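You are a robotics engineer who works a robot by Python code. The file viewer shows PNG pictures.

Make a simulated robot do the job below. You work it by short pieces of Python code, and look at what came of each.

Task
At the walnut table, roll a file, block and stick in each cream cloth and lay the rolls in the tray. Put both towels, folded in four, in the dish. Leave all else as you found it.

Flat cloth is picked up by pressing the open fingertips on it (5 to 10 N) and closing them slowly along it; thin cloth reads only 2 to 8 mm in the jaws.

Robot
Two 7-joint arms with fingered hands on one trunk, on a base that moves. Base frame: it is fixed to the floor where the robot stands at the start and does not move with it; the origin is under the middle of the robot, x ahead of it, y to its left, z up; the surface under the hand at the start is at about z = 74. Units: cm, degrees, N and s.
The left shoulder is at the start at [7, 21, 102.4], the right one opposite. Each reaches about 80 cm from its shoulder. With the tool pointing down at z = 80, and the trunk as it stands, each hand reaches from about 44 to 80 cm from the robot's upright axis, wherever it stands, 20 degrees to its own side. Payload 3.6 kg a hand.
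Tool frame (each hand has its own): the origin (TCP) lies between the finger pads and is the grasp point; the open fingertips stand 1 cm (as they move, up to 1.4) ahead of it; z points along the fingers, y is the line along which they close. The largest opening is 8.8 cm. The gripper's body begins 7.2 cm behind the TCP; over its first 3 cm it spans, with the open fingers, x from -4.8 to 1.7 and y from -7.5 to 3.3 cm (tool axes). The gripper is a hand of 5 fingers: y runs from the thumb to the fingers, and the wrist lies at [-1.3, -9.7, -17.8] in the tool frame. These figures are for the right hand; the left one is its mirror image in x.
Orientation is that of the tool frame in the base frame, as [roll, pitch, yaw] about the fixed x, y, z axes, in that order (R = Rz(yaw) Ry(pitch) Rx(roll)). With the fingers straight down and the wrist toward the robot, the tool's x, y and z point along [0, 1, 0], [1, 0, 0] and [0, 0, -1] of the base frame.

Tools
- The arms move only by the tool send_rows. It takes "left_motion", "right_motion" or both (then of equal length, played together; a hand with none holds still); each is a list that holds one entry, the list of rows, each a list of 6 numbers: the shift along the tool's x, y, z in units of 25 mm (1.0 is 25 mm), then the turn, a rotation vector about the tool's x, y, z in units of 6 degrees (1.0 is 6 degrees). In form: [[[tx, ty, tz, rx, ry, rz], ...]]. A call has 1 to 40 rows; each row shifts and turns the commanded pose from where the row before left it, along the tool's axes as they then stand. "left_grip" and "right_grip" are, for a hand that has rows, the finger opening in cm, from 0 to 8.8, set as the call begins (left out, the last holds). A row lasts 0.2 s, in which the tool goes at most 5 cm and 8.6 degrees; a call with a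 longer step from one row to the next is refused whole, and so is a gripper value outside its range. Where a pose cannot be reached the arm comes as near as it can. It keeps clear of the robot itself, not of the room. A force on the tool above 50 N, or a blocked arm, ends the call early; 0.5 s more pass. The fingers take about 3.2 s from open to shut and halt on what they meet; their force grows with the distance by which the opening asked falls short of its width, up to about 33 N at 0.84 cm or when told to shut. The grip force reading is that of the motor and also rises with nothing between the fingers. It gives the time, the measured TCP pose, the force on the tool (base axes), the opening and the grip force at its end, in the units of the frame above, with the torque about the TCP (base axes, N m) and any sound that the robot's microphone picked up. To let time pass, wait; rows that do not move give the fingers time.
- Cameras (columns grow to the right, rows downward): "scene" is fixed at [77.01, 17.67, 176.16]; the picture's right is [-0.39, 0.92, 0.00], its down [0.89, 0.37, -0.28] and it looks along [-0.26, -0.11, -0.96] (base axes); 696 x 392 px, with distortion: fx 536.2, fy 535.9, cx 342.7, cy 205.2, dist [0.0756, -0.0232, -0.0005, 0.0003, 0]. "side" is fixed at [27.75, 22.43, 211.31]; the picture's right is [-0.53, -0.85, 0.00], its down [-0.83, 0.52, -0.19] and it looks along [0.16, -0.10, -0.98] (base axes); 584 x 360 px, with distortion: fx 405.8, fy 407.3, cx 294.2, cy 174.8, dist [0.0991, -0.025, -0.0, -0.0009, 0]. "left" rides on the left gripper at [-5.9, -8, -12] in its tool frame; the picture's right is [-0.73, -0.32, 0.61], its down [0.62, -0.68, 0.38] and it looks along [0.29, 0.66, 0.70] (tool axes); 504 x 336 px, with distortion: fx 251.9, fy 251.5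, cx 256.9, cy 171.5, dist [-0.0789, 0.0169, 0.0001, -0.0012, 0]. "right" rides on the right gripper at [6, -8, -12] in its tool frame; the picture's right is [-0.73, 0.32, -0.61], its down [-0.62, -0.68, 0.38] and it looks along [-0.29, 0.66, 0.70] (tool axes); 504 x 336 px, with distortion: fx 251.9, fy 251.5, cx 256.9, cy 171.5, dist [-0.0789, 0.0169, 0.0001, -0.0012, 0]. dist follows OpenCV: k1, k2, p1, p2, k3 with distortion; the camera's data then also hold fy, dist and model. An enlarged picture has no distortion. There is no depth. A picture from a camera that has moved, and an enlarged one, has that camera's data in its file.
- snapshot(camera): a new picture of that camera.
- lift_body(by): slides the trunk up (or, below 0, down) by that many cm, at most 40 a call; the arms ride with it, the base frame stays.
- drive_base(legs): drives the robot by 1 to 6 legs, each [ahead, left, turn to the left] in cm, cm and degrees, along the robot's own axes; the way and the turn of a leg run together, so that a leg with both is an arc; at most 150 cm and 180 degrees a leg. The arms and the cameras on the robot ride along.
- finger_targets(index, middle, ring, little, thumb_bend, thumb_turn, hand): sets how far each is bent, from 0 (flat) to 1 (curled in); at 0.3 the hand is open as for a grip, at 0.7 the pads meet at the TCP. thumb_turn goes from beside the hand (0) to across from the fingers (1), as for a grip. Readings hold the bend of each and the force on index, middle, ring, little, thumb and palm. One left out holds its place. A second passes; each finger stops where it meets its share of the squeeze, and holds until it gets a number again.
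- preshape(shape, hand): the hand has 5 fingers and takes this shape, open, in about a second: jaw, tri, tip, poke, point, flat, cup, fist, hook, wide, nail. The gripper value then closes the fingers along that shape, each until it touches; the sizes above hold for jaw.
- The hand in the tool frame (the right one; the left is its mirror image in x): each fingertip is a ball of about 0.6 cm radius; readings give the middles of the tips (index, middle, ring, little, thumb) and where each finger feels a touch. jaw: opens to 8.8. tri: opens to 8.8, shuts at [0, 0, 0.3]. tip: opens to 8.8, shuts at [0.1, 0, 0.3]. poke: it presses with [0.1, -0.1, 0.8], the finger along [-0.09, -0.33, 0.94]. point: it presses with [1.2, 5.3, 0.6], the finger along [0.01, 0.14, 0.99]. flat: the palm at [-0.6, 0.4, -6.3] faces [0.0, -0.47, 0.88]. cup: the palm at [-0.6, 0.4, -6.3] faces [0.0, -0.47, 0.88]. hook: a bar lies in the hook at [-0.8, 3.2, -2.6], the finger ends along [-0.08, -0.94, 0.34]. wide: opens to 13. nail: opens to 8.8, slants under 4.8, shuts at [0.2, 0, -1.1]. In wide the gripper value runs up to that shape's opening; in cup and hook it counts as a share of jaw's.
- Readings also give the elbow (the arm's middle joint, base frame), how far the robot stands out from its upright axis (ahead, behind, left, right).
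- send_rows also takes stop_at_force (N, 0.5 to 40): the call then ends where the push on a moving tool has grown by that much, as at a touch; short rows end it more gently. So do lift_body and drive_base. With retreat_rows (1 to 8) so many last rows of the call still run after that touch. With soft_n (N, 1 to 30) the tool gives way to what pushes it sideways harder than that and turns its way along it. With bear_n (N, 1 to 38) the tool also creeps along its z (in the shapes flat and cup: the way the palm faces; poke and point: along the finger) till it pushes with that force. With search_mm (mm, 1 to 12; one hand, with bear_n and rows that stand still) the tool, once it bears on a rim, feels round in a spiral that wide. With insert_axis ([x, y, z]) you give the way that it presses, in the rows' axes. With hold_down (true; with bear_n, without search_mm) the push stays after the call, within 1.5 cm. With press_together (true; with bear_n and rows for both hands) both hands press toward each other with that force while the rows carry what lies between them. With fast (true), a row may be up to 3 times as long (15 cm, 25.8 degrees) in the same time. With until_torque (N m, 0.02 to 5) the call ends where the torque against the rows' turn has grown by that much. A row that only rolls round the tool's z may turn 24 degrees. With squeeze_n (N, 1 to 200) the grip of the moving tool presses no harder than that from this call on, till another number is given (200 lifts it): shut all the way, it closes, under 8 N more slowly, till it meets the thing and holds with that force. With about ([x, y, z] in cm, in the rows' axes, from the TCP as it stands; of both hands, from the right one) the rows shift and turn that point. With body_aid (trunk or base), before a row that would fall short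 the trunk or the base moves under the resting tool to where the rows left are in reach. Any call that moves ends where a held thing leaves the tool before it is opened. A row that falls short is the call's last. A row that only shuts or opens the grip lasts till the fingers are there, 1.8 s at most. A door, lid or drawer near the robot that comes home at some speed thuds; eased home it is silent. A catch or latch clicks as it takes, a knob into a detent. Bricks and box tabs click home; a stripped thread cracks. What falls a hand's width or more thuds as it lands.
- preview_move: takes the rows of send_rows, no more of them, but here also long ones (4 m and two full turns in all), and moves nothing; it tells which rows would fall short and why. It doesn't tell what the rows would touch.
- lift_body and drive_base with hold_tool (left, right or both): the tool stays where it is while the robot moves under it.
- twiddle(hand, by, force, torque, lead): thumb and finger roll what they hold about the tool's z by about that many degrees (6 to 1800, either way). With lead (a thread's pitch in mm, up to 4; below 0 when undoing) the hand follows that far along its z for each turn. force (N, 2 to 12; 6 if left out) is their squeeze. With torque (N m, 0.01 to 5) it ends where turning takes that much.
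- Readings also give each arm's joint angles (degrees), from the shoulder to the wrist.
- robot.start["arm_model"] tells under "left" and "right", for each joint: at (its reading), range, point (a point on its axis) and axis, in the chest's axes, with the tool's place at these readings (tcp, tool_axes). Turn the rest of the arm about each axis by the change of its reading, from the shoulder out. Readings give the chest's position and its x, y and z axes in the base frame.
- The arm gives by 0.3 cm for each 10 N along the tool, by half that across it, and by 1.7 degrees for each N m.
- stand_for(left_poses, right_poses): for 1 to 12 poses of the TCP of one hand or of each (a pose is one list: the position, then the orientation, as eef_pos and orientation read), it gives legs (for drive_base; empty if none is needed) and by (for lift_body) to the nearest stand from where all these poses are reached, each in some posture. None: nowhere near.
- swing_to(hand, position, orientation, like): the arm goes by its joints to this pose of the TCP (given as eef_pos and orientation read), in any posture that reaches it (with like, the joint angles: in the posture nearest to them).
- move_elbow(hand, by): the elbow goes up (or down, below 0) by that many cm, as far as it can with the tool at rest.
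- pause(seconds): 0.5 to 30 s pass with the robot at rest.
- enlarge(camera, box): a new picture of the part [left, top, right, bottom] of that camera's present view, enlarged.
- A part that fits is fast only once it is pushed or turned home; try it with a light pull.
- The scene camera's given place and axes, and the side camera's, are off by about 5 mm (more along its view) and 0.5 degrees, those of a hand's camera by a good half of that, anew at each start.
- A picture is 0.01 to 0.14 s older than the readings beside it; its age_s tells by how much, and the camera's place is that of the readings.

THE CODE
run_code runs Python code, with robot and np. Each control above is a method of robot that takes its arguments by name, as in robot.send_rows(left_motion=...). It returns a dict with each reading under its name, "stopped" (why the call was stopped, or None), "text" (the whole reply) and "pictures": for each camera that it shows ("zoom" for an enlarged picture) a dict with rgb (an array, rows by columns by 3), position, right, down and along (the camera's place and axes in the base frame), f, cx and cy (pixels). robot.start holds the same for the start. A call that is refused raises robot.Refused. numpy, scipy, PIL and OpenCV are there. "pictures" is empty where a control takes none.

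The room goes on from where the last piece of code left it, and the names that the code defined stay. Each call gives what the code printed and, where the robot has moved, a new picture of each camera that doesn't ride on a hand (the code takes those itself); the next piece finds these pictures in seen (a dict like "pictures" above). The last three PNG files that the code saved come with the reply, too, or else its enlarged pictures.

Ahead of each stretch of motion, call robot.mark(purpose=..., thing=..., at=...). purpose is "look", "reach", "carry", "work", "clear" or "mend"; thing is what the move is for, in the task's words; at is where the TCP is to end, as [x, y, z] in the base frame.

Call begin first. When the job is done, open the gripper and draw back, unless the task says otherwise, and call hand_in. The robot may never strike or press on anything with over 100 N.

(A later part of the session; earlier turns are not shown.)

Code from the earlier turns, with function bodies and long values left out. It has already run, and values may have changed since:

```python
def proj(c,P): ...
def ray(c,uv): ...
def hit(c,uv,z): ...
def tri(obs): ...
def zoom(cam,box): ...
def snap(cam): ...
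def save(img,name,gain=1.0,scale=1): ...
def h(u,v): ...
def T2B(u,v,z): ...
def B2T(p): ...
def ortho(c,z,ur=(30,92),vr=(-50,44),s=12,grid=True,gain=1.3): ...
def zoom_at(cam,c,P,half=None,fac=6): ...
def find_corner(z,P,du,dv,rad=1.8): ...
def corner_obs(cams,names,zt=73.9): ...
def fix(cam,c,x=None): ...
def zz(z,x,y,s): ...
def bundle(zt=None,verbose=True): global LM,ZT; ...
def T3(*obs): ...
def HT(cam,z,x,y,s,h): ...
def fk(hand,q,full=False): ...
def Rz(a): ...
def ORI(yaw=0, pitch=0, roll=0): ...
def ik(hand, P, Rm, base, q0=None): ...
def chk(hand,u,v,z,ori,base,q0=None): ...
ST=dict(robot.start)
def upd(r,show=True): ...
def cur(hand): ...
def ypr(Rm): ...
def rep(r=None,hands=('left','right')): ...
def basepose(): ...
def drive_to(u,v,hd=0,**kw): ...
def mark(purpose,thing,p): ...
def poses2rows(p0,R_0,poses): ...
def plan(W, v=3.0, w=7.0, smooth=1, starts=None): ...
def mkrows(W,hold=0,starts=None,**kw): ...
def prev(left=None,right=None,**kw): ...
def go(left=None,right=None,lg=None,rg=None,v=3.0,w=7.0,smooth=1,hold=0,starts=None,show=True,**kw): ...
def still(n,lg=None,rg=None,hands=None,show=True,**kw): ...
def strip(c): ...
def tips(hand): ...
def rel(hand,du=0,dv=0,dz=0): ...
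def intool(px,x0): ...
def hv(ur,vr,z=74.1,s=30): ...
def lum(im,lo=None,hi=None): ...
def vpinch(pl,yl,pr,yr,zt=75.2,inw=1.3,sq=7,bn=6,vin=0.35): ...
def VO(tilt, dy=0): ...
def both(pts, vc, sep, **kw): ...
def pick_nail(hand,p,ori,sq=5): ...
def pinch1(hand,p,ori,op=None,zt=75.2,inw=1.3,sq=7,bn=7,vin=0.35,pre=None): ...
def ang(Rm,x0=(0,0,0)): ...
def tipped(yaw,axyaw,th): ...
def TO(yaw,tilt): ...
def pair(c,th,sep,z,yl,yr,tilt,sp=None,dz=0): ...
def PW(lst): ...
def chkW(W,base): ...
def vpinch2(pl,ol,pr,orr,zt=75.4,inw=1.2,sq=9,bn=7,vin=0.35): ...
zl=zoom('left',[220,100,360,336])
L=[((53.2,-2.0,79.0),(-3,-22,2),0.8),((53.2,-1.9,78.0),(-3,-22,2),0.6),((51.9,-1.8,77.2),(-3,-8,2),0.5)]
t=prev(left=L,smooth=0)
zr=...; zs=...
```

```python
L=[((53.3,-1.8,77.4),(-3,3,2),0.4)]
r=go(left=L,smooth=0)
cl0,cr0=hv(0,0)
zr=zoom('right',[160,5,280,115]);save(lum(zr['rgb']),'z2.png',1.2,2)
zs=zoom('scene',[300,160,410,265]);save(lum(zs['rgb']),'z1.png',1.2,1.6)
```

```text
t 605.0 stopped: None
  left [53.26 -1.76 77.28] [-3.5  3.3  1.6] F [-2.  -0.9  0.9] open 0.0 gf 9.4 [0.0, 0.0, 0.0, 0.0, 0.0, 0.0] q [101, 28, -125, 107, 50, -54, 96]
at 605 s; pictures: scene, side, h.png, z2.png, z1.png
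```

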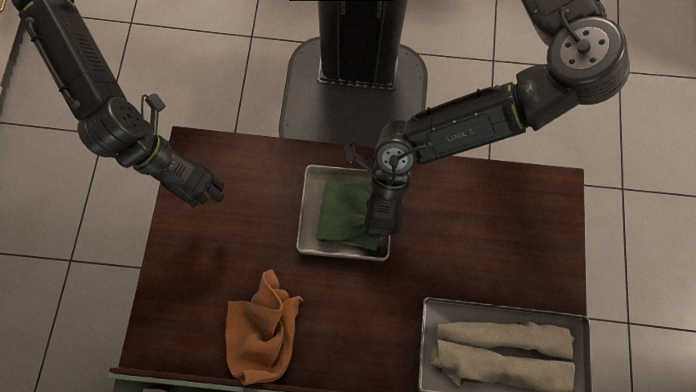

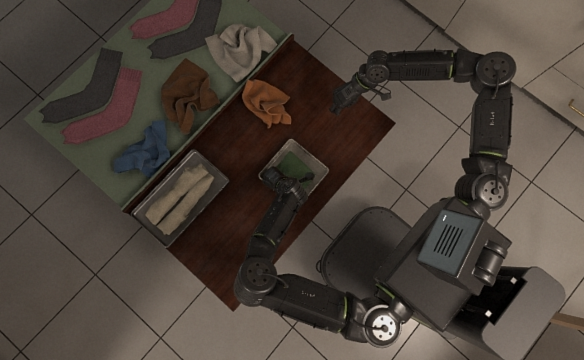

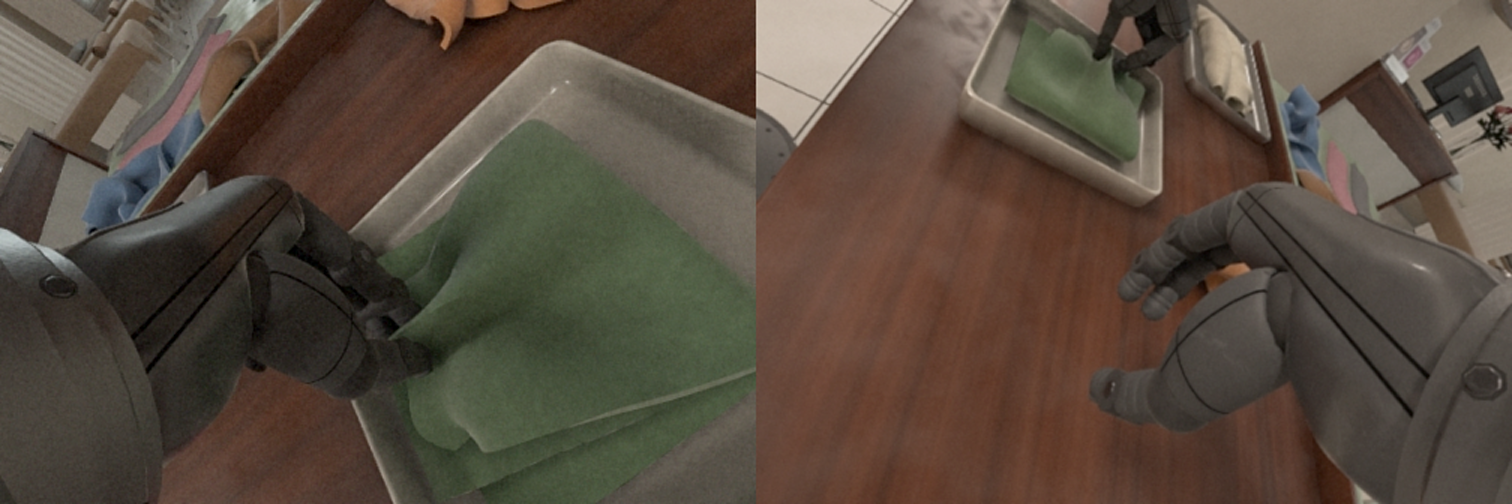

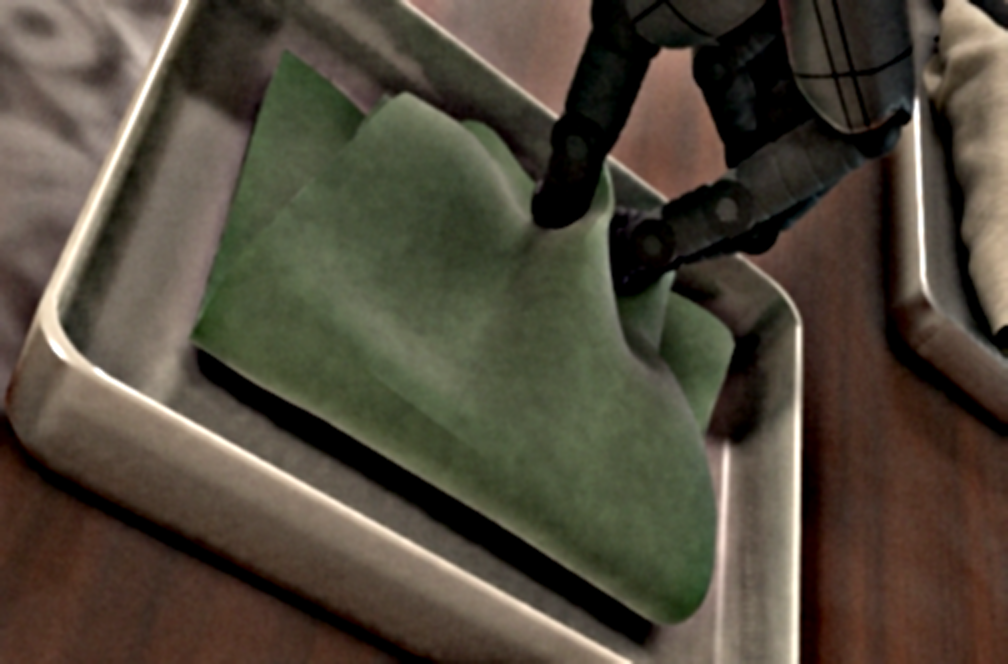

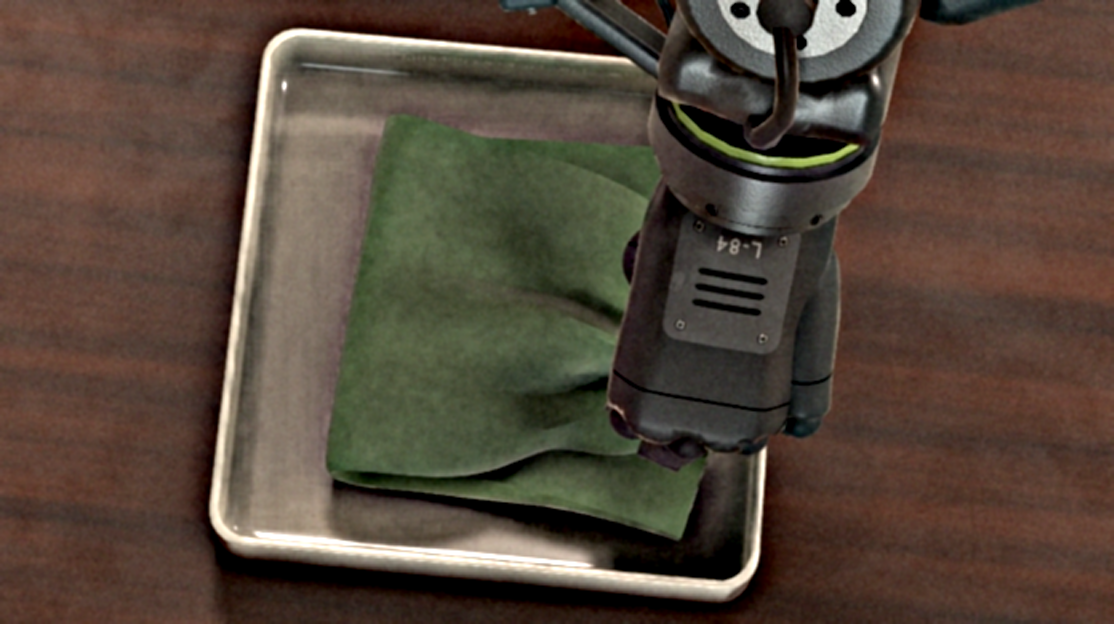

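```python
mark('clear','green towel',(52,-2,83))
r=go(left=[((53.1,-1.9,76.95),(-3,0,2),0.15),((52.2,-2.0,76.9),(-3,0,2),0.12)],lg=7.6,smooth=0,hold=3)
r=go(left=[((52.2,-2,79),(-3,0,2),1.0),((54,3,85),(-25,0,0))])
cl,cr=hv(0,0)
zr=zoom('right',[160,5,280,115]);save(lum(zr['rgb']),'z2.png',1.2,2)
zs=zoom('scene',[300,160,410,265]);save(lum(zs['rgb']),'z1.png',1.2,1.6)
```

```text
t 607.9 stopped: None
  left [52.23 -2.02 76.89] [-2.9  0.   2.3] F [ 0.1 -0.7 -0.1] open 6.73 gf 0.2 [0.0, 0.0, 0.1, 0.0, 0.1, 0.0] q [100, 29, -126, 111, 43, -56, 103]
t 610.2 stopped: None
  left [54.    3.05 84.99] [-24.8   0.1   0.1] F [-0.  -0.7 -0.3] open 7.73 gf 0.0 [0.1, 0.0, 0.0, 0.0, 0.0, 0.0] q [111, 43, -124, 112, 63, -42, 59]
at 610 s; pictures: scene, side, h.png, z2.png, z1.png
```

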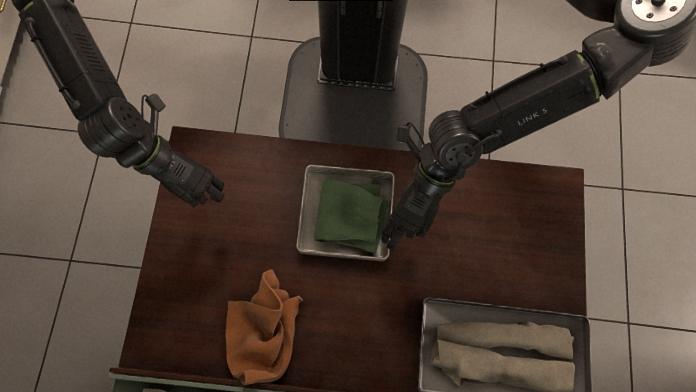

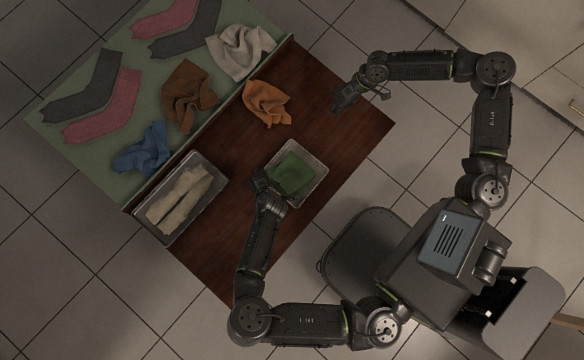

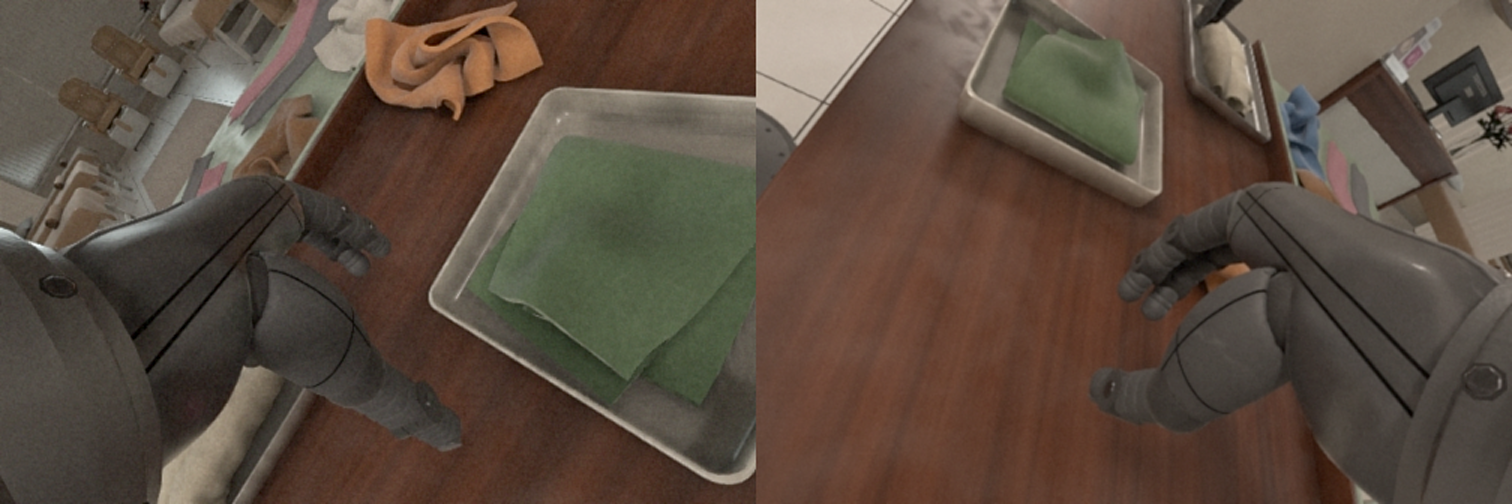

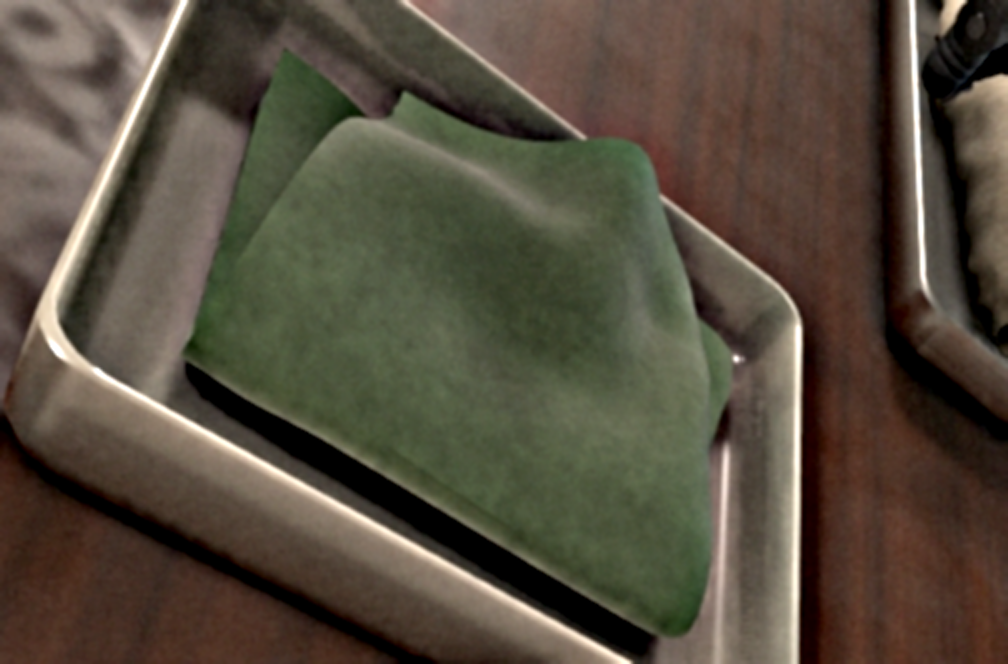

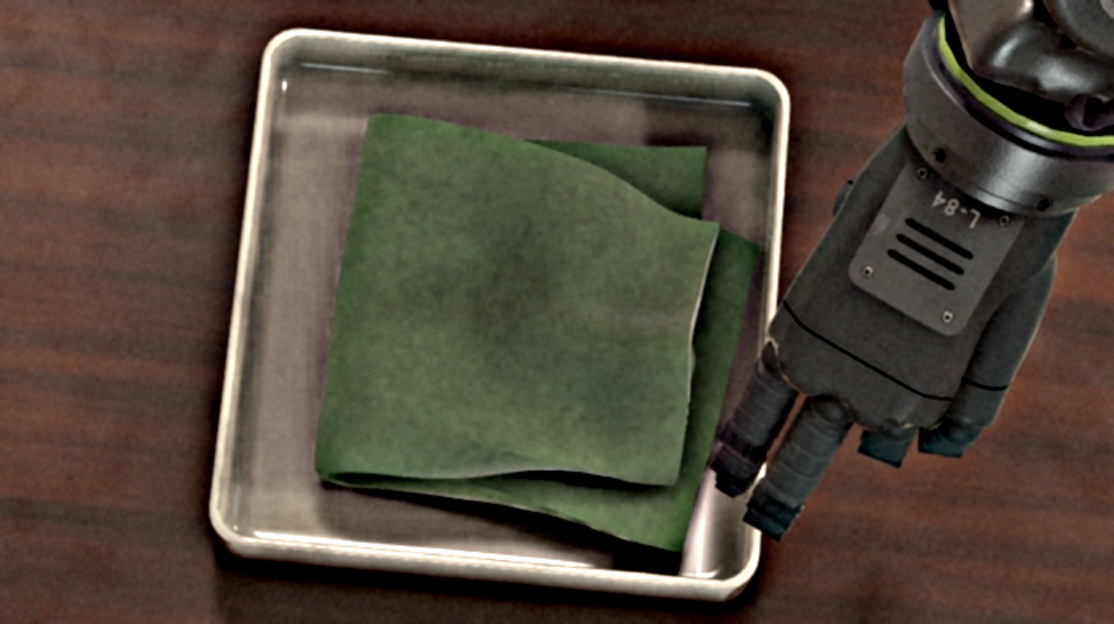

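```python
zs=zoom('scene',[205,262,325,392]);save(lum(zs['rgb']),'z1.png',1.0,2.2)
zd=zoom('side',[232,70,302,135]);save(lum(zd['rgb']),'z2.png',1.0,2.2)
zl=zoom('left',[235,0,370,90]);save(lum(zl['rgb']),'z3.png',1.0,2.2)
```

```text
at 610 s; pictures: z1.png, z2.png, z3.png
```

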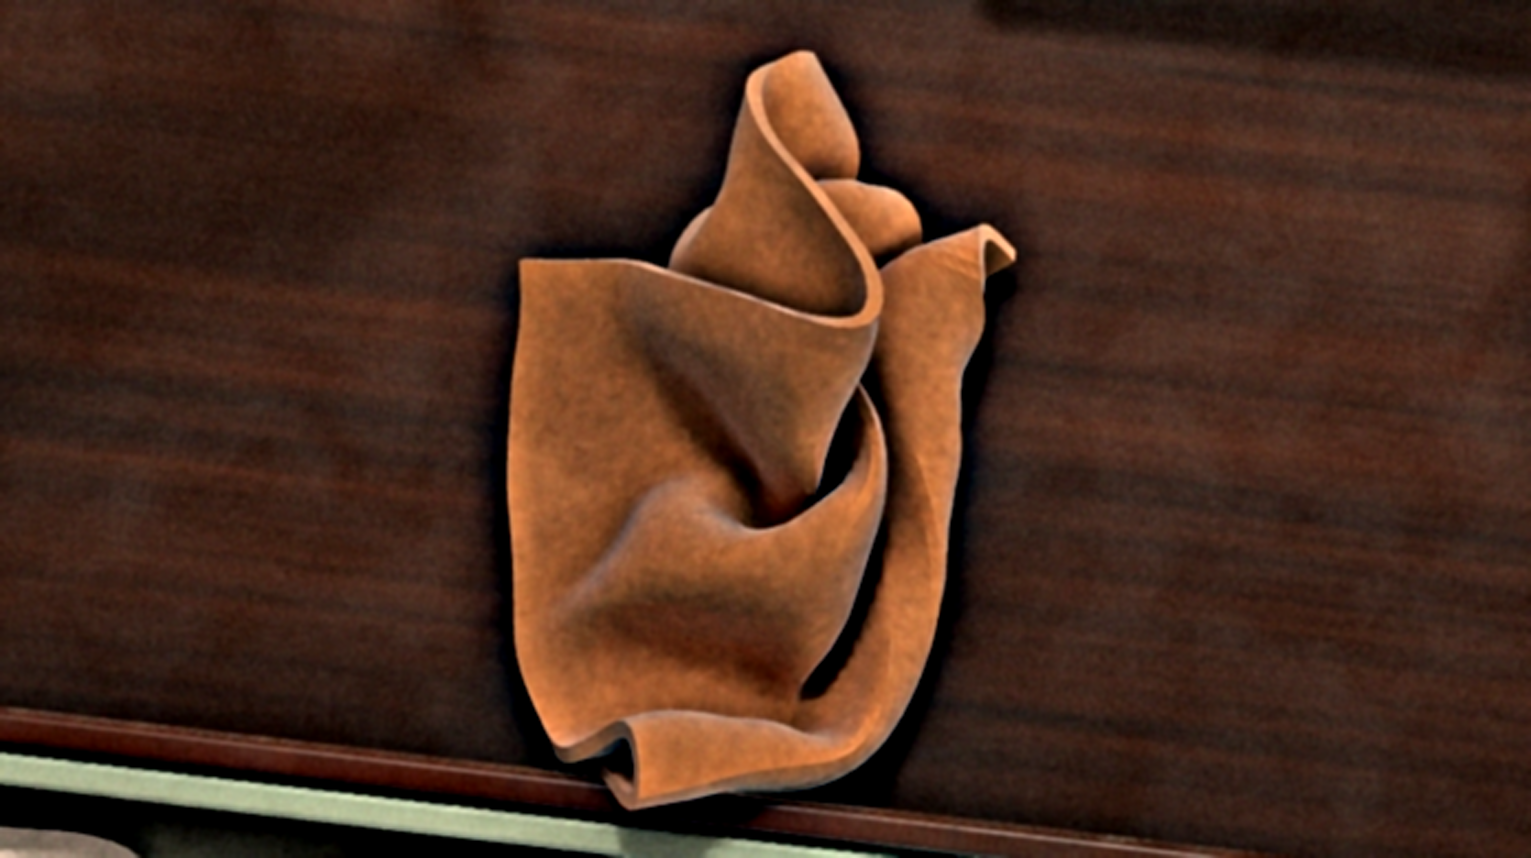

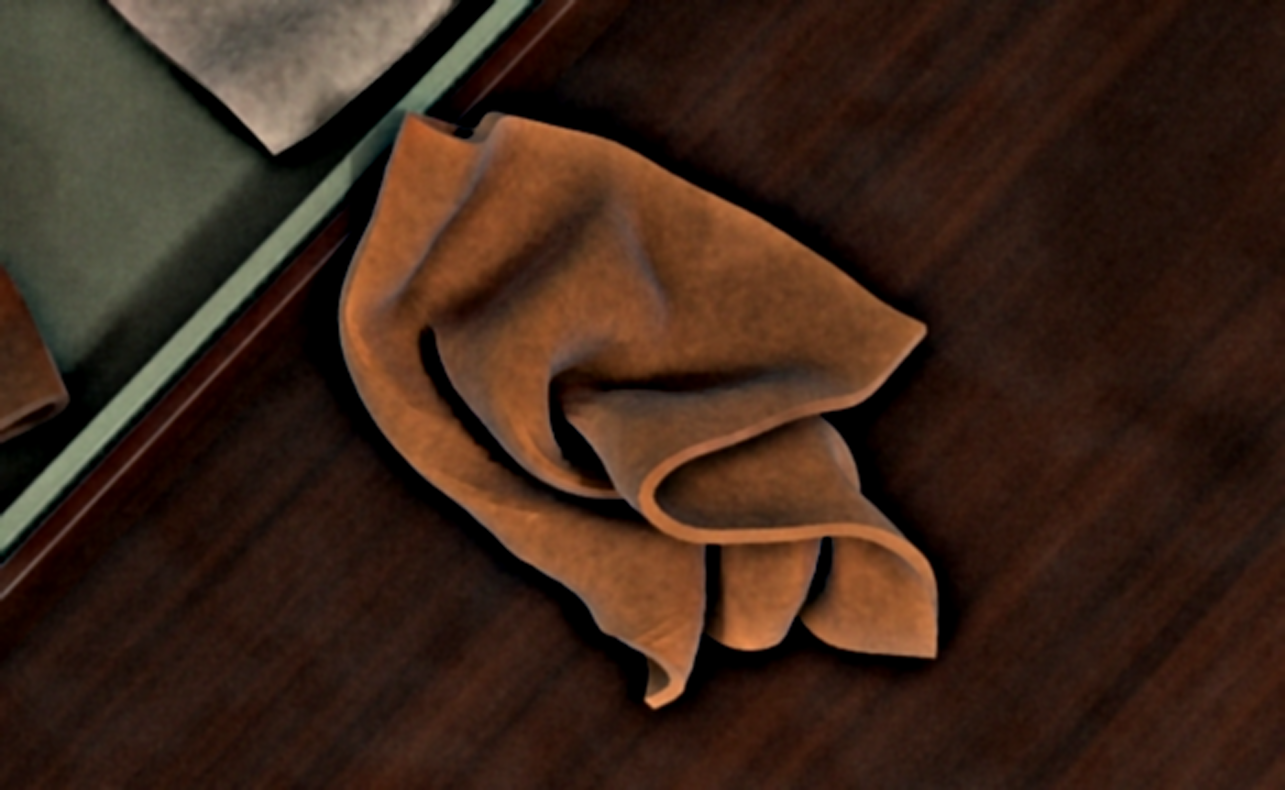

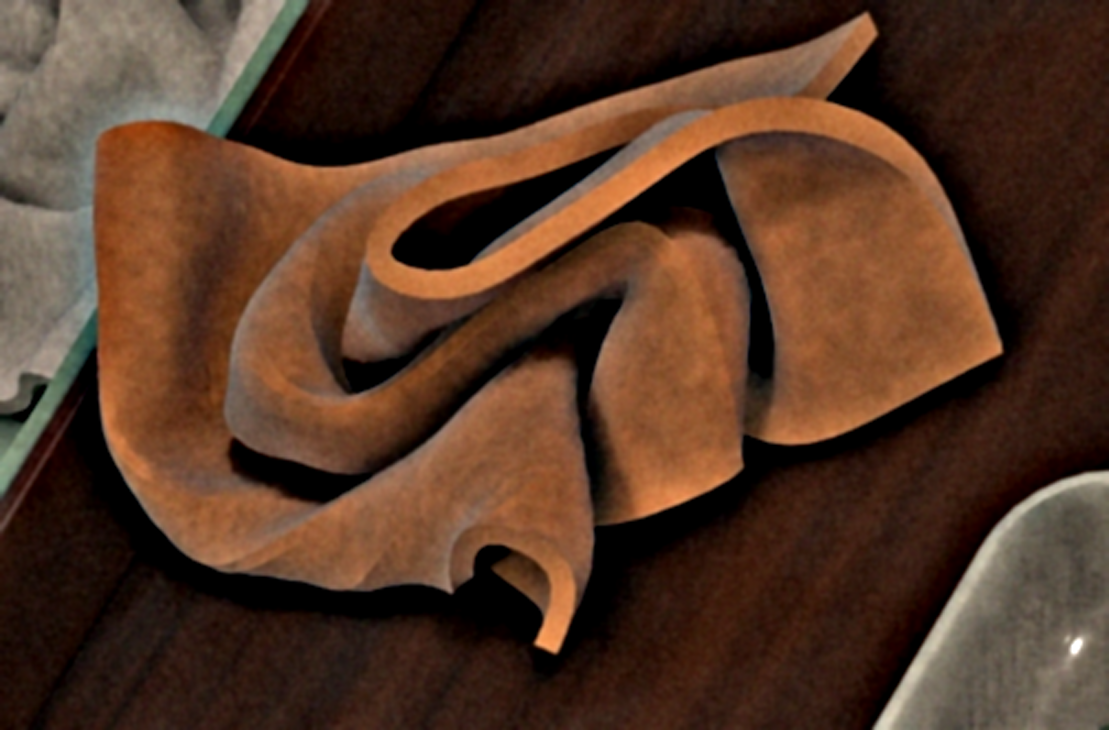

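```python
P={}
P['A']=T3(('scene',zs,520,259,2.2),('side',zd,925,327,2.2),('left',zl,868,14,2.2))
P['B']=T3(('scene',zs,810,51,2.2),('side',zd,937,657,2.2),('left',zl,1002,351,2.2))
P['C']=T3(('scene',zs,1016,256,2.2),('side',zd,655,708,2.2),('left',zl,548,653,2.2))
P['A2']=T3(('scene',zs,630,259,2.2),('side',zd,865,397,2.2))
P['loop']=T3(('scene',zs,872,312,2.2),('side',zd,646,498,2.2),('left',zl,385,275,2.2))
P['bend']=T3(('scene',zs,752,82,2.2),('side',zd,915,555,2.2))
P['mid']=T3(('scene',zs,815,190,2.2),('side',zd,790,533,2.2))
P['B2']=T3(('scene',zs,858,165,2.2),('side',zd,803,620,2.2),('left',zl,770,443,2.2))
P['D']=T3(('scene',zs,632,808,2.2),('side',zd,405,114,2.2))
for k in P: print(k,P[k])
sc=snap('scene');save(ortho(fix('scene',sc),75,ur=(60,86),vr=(-32,-10),s=36),'o1.png')
```

```text
A (array([ 69.98, -26.91,  74.85]), [0.6, 0.6, 1.6])
B (array([ 63.21, -19.74,  74.48]), [1.0, 0.5, 3.2])
C (array([ 68.26, -13.14,  74.83]), [1.2, 2.4, 2.6])
A2 (array([ 69.66, -23.87,  75.51]), [1.8, 1.6])
loop (array([ 70.86, -16.34,  80.27]), [1.7, 2.5, 2.6])
bend (array([ 64.78, -20.7 ,  78.15]), [0.3, 0.4])
mid (array([ 67.61, -18.52,  79.14]), [1.7, 1.5])
B2 (array([ 66.51, -17.87,  74.74]), [3.6, 3.7, 5.5])
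D (array([ 83.87, -20.66,  79.49]), [0.7, 0.8])
at 610 s; pictures: o1.png
```

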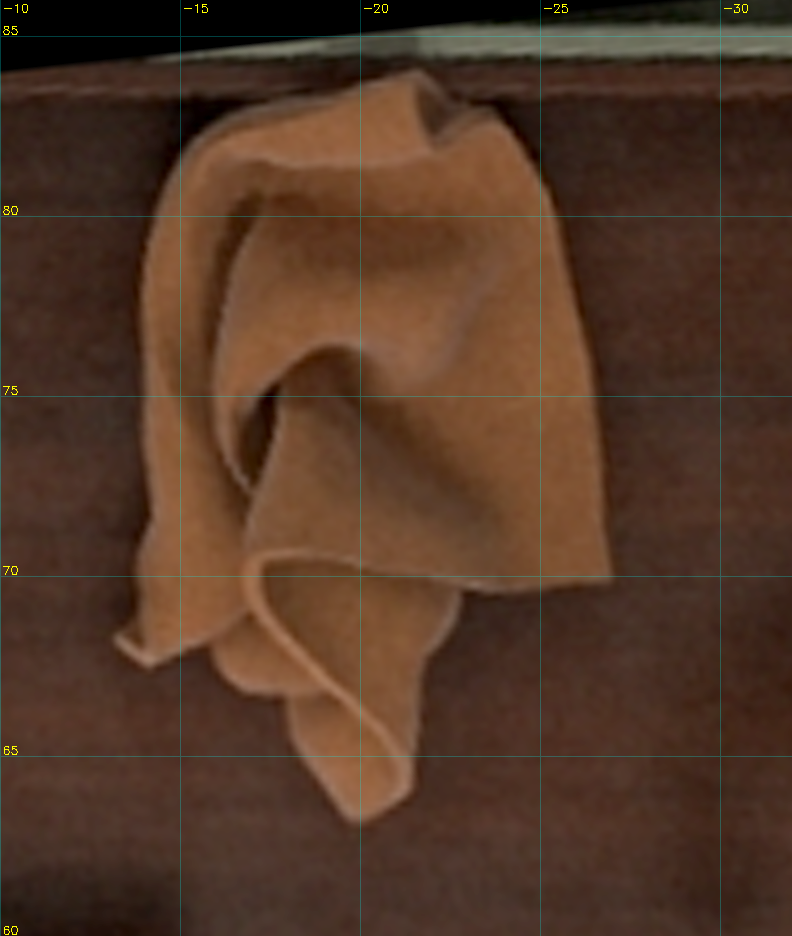

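```python
mark('reach','orange towel',(72.1,-24.9,75.4))
drive_to(4,-28)
R=[((64,-38,85),(55,0,0)),((72.1,-24.9,82),(45,-2,3)),((72.1,-24.9,78),(45,-2,3),1.4)]
L=[((55,-14,87),(-50,0,0)),((54,-12,88),(-75,0,0)),((54,-12,88),(-80,0,0))]
t=prev(right=R,left=L)
if t['text'].startswith('every'):
    r=go(right=R,left=L,rg=2.8,lg=3.0) if False else go(right=R,left=L,lg=3.0)
    print(tips('right'))
    cl,cr=hv(0,0)
```

```text
t 612.2 stopped: None
  left [ 57.47 -15.41  84.98] [-24.7   0.1  -0. ] F [-0.3 -0.5 -0.3] open 7.73 gf 0.1 [0.0, 0.1, 0.1, 0.0, 0.1, 0.1] q [111, 43, -124, 112, 63, -42, 59]
  right [ 55.38 -50.77  85.1 ] [70.   0.   0.1] F [ 0.1 -0.8 -0.3] open 3.0 gf 0.0 [0.1, 0.0, 0.0, 0.1, 0.1, 0.0] q [103, 61, -114, 98, 121, -48, -48]
base [ 4.4500e+00 -2.7550e+01  1.0000e-01  1.0703e+02]
16 rows; every row is in reach
left fingertips at the last pose, as now bent (base frame): [[56.5, -0.4, 87.7], [57.8, 0.3, 87.7], [56.7, 5.4, 92.6], [57.5, 5.9, 93.2], [53.1, 7.9, 87.7]]
right fingertips at the last pose, as now bent (base frame): [[76.6, -1.1, 77.8], [77.8, -1.7, 77.7], [77.4, -4.8, 82.8], [78.2, -5.2, 83.4], [75.1, -5.2, 77.7]]
t 616.6 stopped: None
  left [ 53.93 -11.96  87.98] [-79.7  -0.3   0.2] F [-0.2 -0.8 -0.5] open 3.03 gf 0.0 [0.1, 0.1, 0.0, 0.1, 0.0, 0.1] q [102, 54, -108, 102, 121, -51, -45]
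  right [ 72.09 -24.73  78.05] [45.  -1.9  3. ] F [ 0.8 -1.3  0.1] open 3.0 gf 0.1 [0.0, 0.0, 0.0, 0.0, 0.0, 0.0] q [89, 4, -118, 47, 110, -30, -7]
[[ 73.18341336 -22.73869127  77.73797823]
 [ 74.14616587 -23.81479511  77.74082759]
 [ 72.88034219 -26.60798985  82.83225701]
 [ 73.50049905 -27.22407323  83.34911941]
 [ 70.611892   -26.29282339  77.71109466]]
at 617 s; pictures: scene, side, h.png
```

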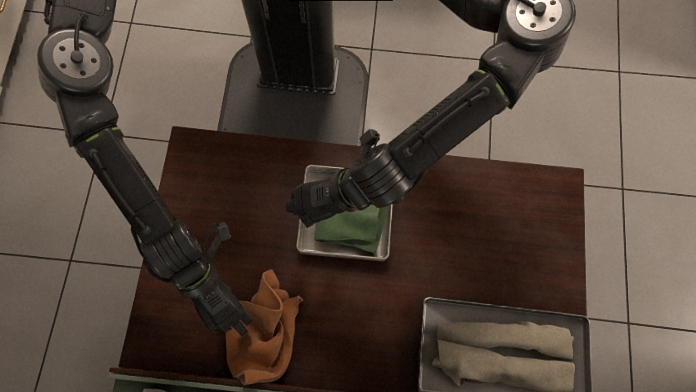

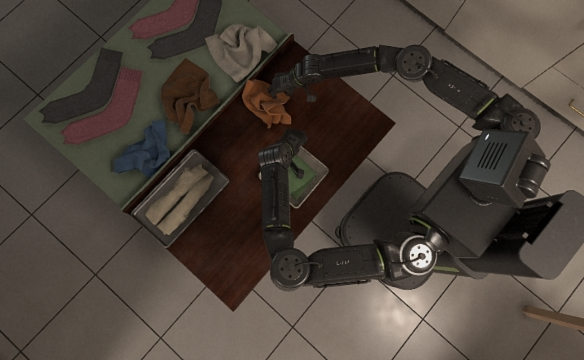

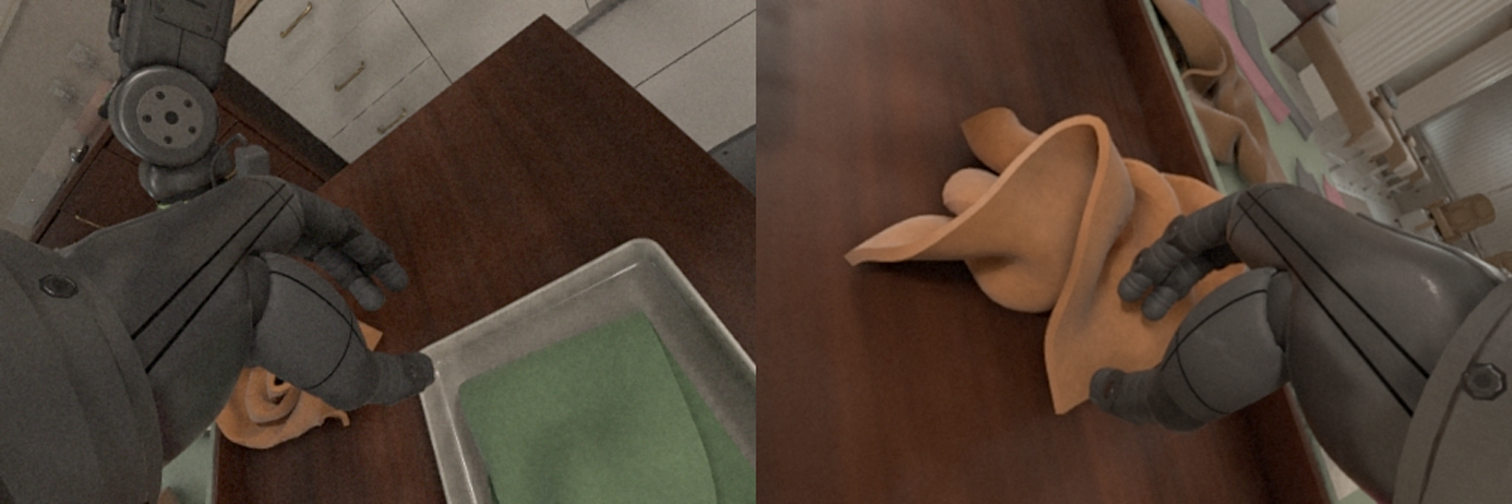

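```python
print(HT('right',cr,1057-756,415,1.5,74.6),HT('right',cr,1088-756,398,1.5,74.6),HT('right',cr,1030-756,310,1.5,74.6))
r=pinch1('right',(72.5,-25.05),(32,-3,3),zt=75.6,bn=8,inw=0.8,sq=9,pre=((72.4,-25.0,77),(33,-3,3),1.0))
p,_=cur('right')
mark('work','orange towel',(64,-38,80))
r=go(right=[((p[0]-0.8,p[1]-1.2,78.5),(34,0,3))],v=1.0,smooth=0)
print(ST['right_fingertips'])
cl,cr=hv(0,0)
```

```text
[ 70.08 -27.22  74.6 ] [ 71.77 -26.97  74.6 ] [ 69.92 -22.64  74.6 ]
t 619.3 stopped: None
  right [ 72.51 -25.11  75.28] [32.1 -3.1  3.1] F [-0.1 -0.8  8.6] open 3.03 gf 0.0 [0.1, 0.0, 0.1, 0.0, 0.0, 0.0] q [87, 2, -121, 48, 89, -28, 24]
t 621.4 stopped: None
  left [ 53.91 -11.91  88.03] [-79.7  -0.4   0.1] F [-1.2 -0.8 -0.5] open 3.03 gf 0.1 [0.0, 0.1, 0.0, 0.1, 0.1, 0.0] q [102, 54, -108, 101, 121, -51, -45]
  right [ 73.21 -24.63  75.32] [32.2 -3.2  3.2] F [-1.7 -0.1  7.6] open 0.0 gf 9.1 [0.1, 0.0, 0.0, 0.1, 0.0, 0.0] q [85, 0, -118, 43, 92, -29, 19]
[[0.74, 0.09, 0.32], [-1.0, 0.48, 0.34], [-2.11, -0.61, -5.12], [-3.11, -0.57, -5.49], [-0.21, -1.23, 0.28]]
t 622.7 stopped: None
  right [ 72.45 -25.84  78.14] [33.8  0.3  2.8] F [-0.3 -1.1 -0.1] open 0.0 gf 8.9 [0.0, 0.1, 0.1, 0.1, 0.0, 0.1] q [89, 4, -116, 48, 94, -35, 15]
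[[0.74, 0.09, 0.32], [-1.0, 0.32, 0.41], [-2.06, -0.43, -5.49], [-3.06, -0.5, -5.9], [-0.24, -1.11, 0.37]]
at 623 s; pictures: scene, side, h.png
```

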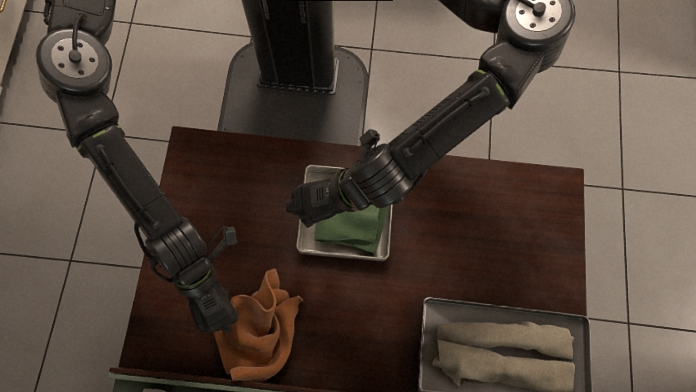

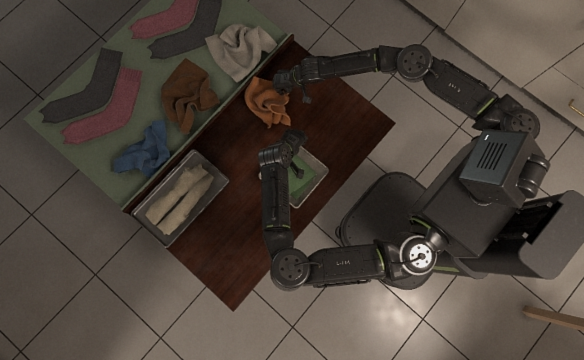

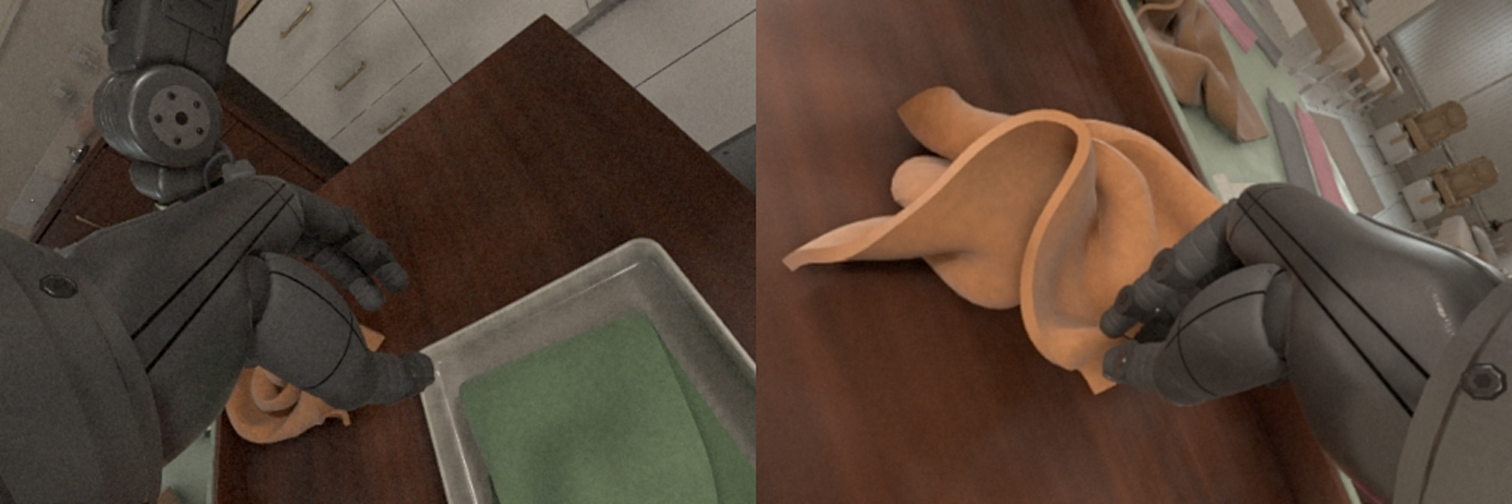

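```python
R=[((70,-33,80),(38,0,3)),((66.5,-42.5,79),(42,0,3))]
r=go(right=R,v=1.6)
cl,cr=hv(0,0)
zs=zoom('scene',[150,240,330,392]);save(lum(zs['rgb']),'z1.png',1.0,1.8)
zd=zoom('side',[235,50,325,140]);save(lum(zd['rgb']),'z2.png',1.0,1.8)
```

```text
t 626.8 stopped: None
  right [ 66.58 -42.48  78.98] [42.2  0.   3.1] F [ 0.9 -0.2 -0.4] open 0.0 gf 8.8 [0.0, 0.0, 0.0, 0.0, 0.0, 0.0] q [96, 37, -118, 81, 94, -30, 2]
at 627 s; pictures: scene, side, h.png, z1.png, z2.png
```

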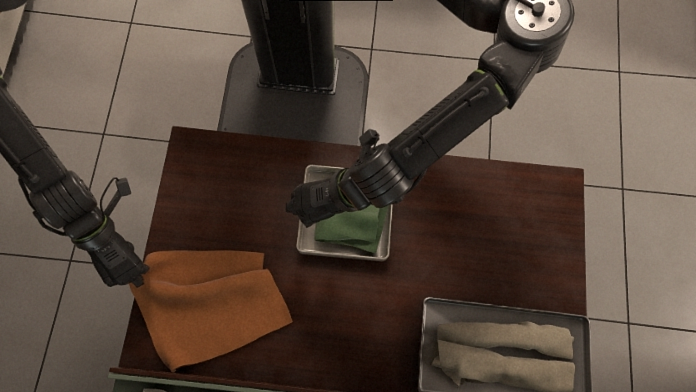

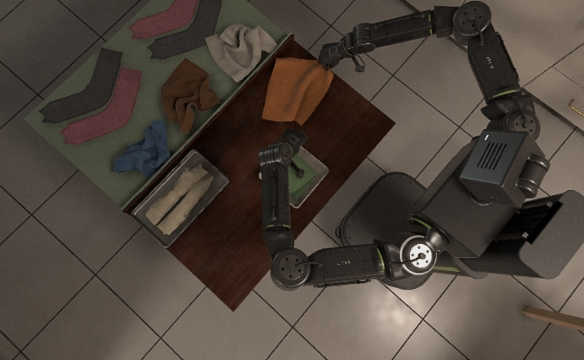

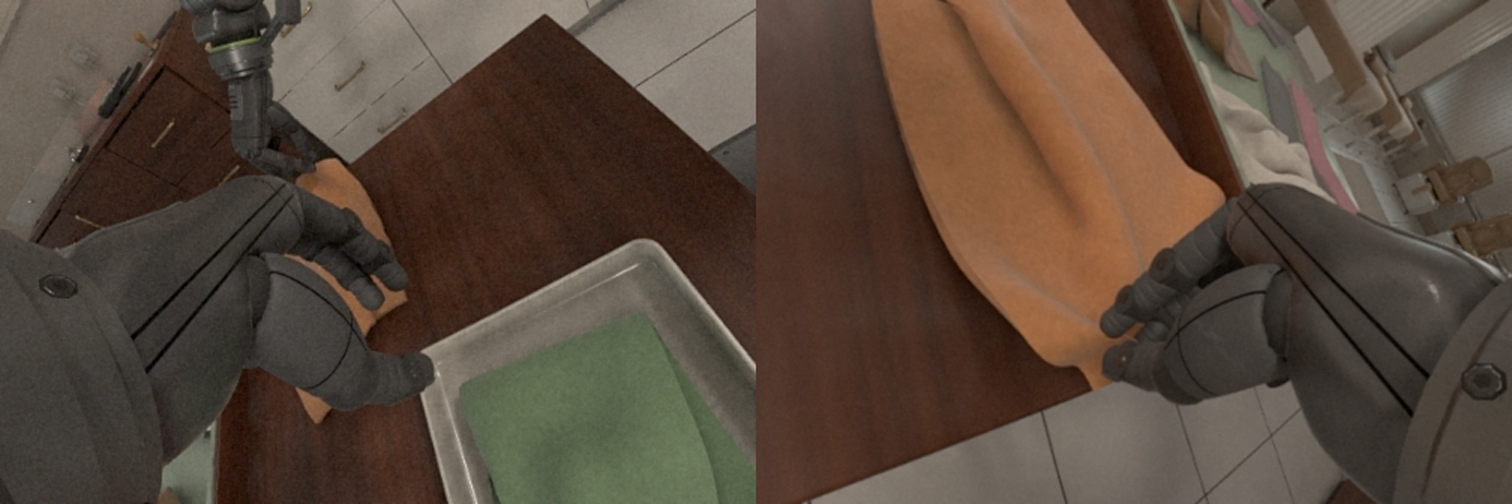

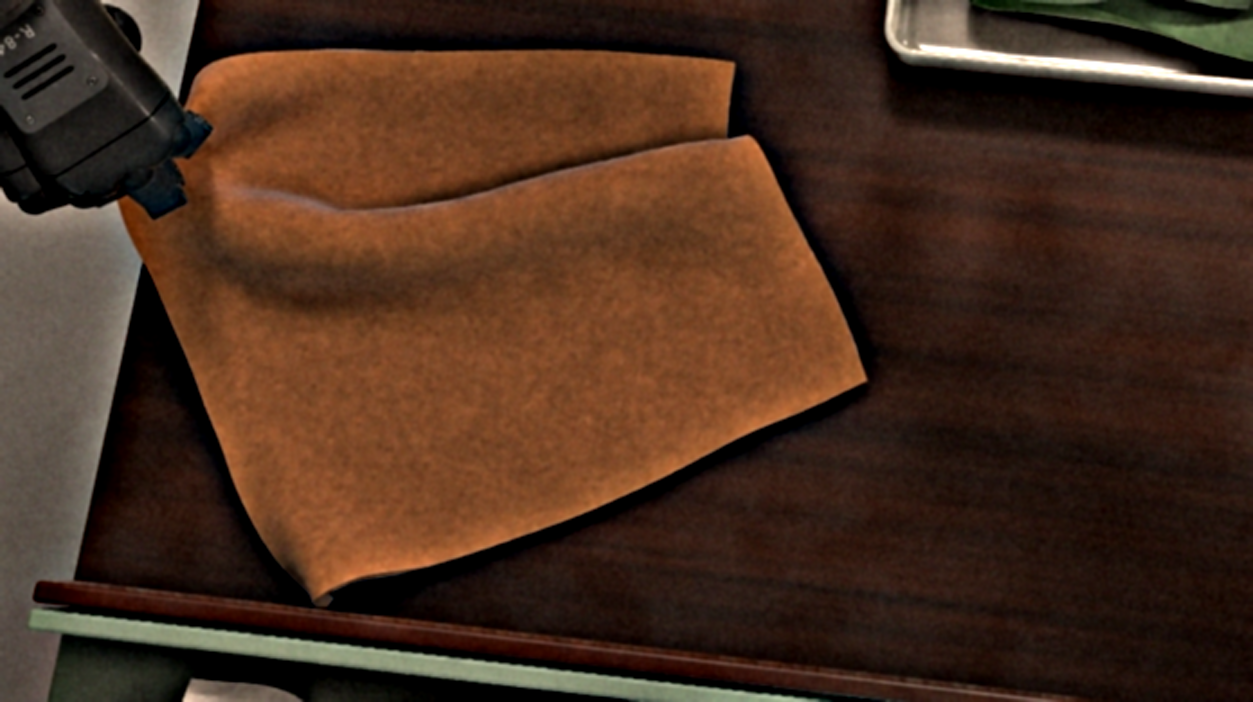

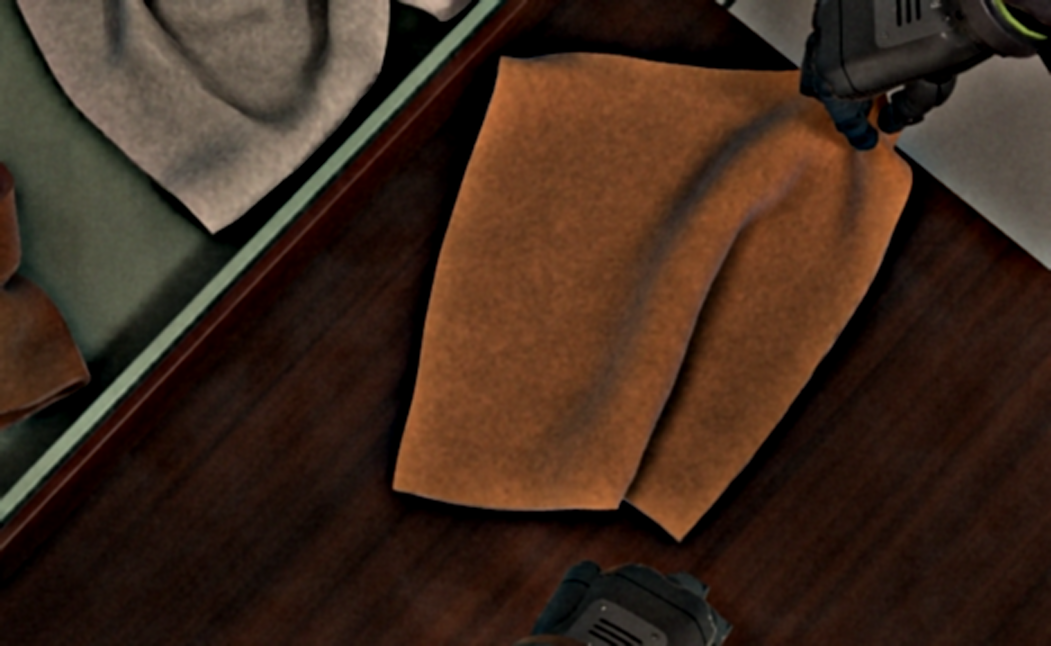

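```python
B=T3(('scene',zs,735,62,1.8),('side',zd,681,541,1.8));print(B)
print('fold',T3(('scene',zs,750,136,1.8),('side',zd,619,507,1.8)))
print('C',T3(('scene',zs,867,381,1.8),('side',zd,393,489,1.8)))
print('D',T3(('scene',zs,320,603,1.8),('side',zd,499,57,1.8)))
for x,y in [(660,54),(580,50),(400,49),(728,135),(620,158)]: print(HT('scene',zs,x,y,1.8,74.4))
mark('reach','orange towel',(61.8,-24,75.4))
L=[((60,-21,84),(-88,0,-6)),((61.8,-24.2,80.5),(-90,-2,-10)),((61.8,-24.2,77.7),(-90,-2,-10),1.4)]
t=prev(left=L)
if t['text'].startswith('every') and abs(B[0][0]-60.8)<1 and abs(B[0][1]+21.5)<1:
    r=go(left=L)
    print(tips('left'))
    cl,cr=hv(0,0)
```

```text
(array([ 60.17, -21.82,  74.26]), [0.3, 0.2])
fold (array([ 63.31, -20.68,  75.48]), [2.2, 1.8])
C (array([ 72.4 , -14.6 ,  74.19]), [0.3, 0.2])
D (array([ 83.14, -34.35,  75.45]), [1.3, 0.9])
[ 60.22 -24.92  74.4 ]
[ 60.42 -28.24  74.4 ]
[ 61.22 -35.65  74.4 ]
[ 63.25 -21.6   74.4 ]
[ 64.68 -25.84  74.4 ]
10 rows; every row is in reach
left fingertips at the last pose, as now bent (base frame): [[66.1, -7.8, 77.3], [67.5, -7.4, 77.6], [67.1, -4.5, 82.6], [67.8, -4.2, 83.3], [65.5, -3.5, 77.4]]
t 630.0 stopped: None
  left [ 61.79 -24.13  77.66] [-90.1  -1.7 -10.1] F [-0.4 -0.3 -0.6] open 3.03 gf 0.1 [0.0, 0.0, 0.0, 0.0, 0.0, 0.0] q [85, 28, -104, 77, 117, -40, -60]
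[[ 61.1600724  -26.23340942  77.30481761]
 [ 62.6332932  -26.23766922  77.58784116]
 [ 63.04197401 -23.50259468  82.53892663]
 [ 63.79819436 -23.27135627  83.30707999]
 [ 61.87669162 -21.91951539  77.41695661]]
at 630 s; pictures: scene, side, h.png
```

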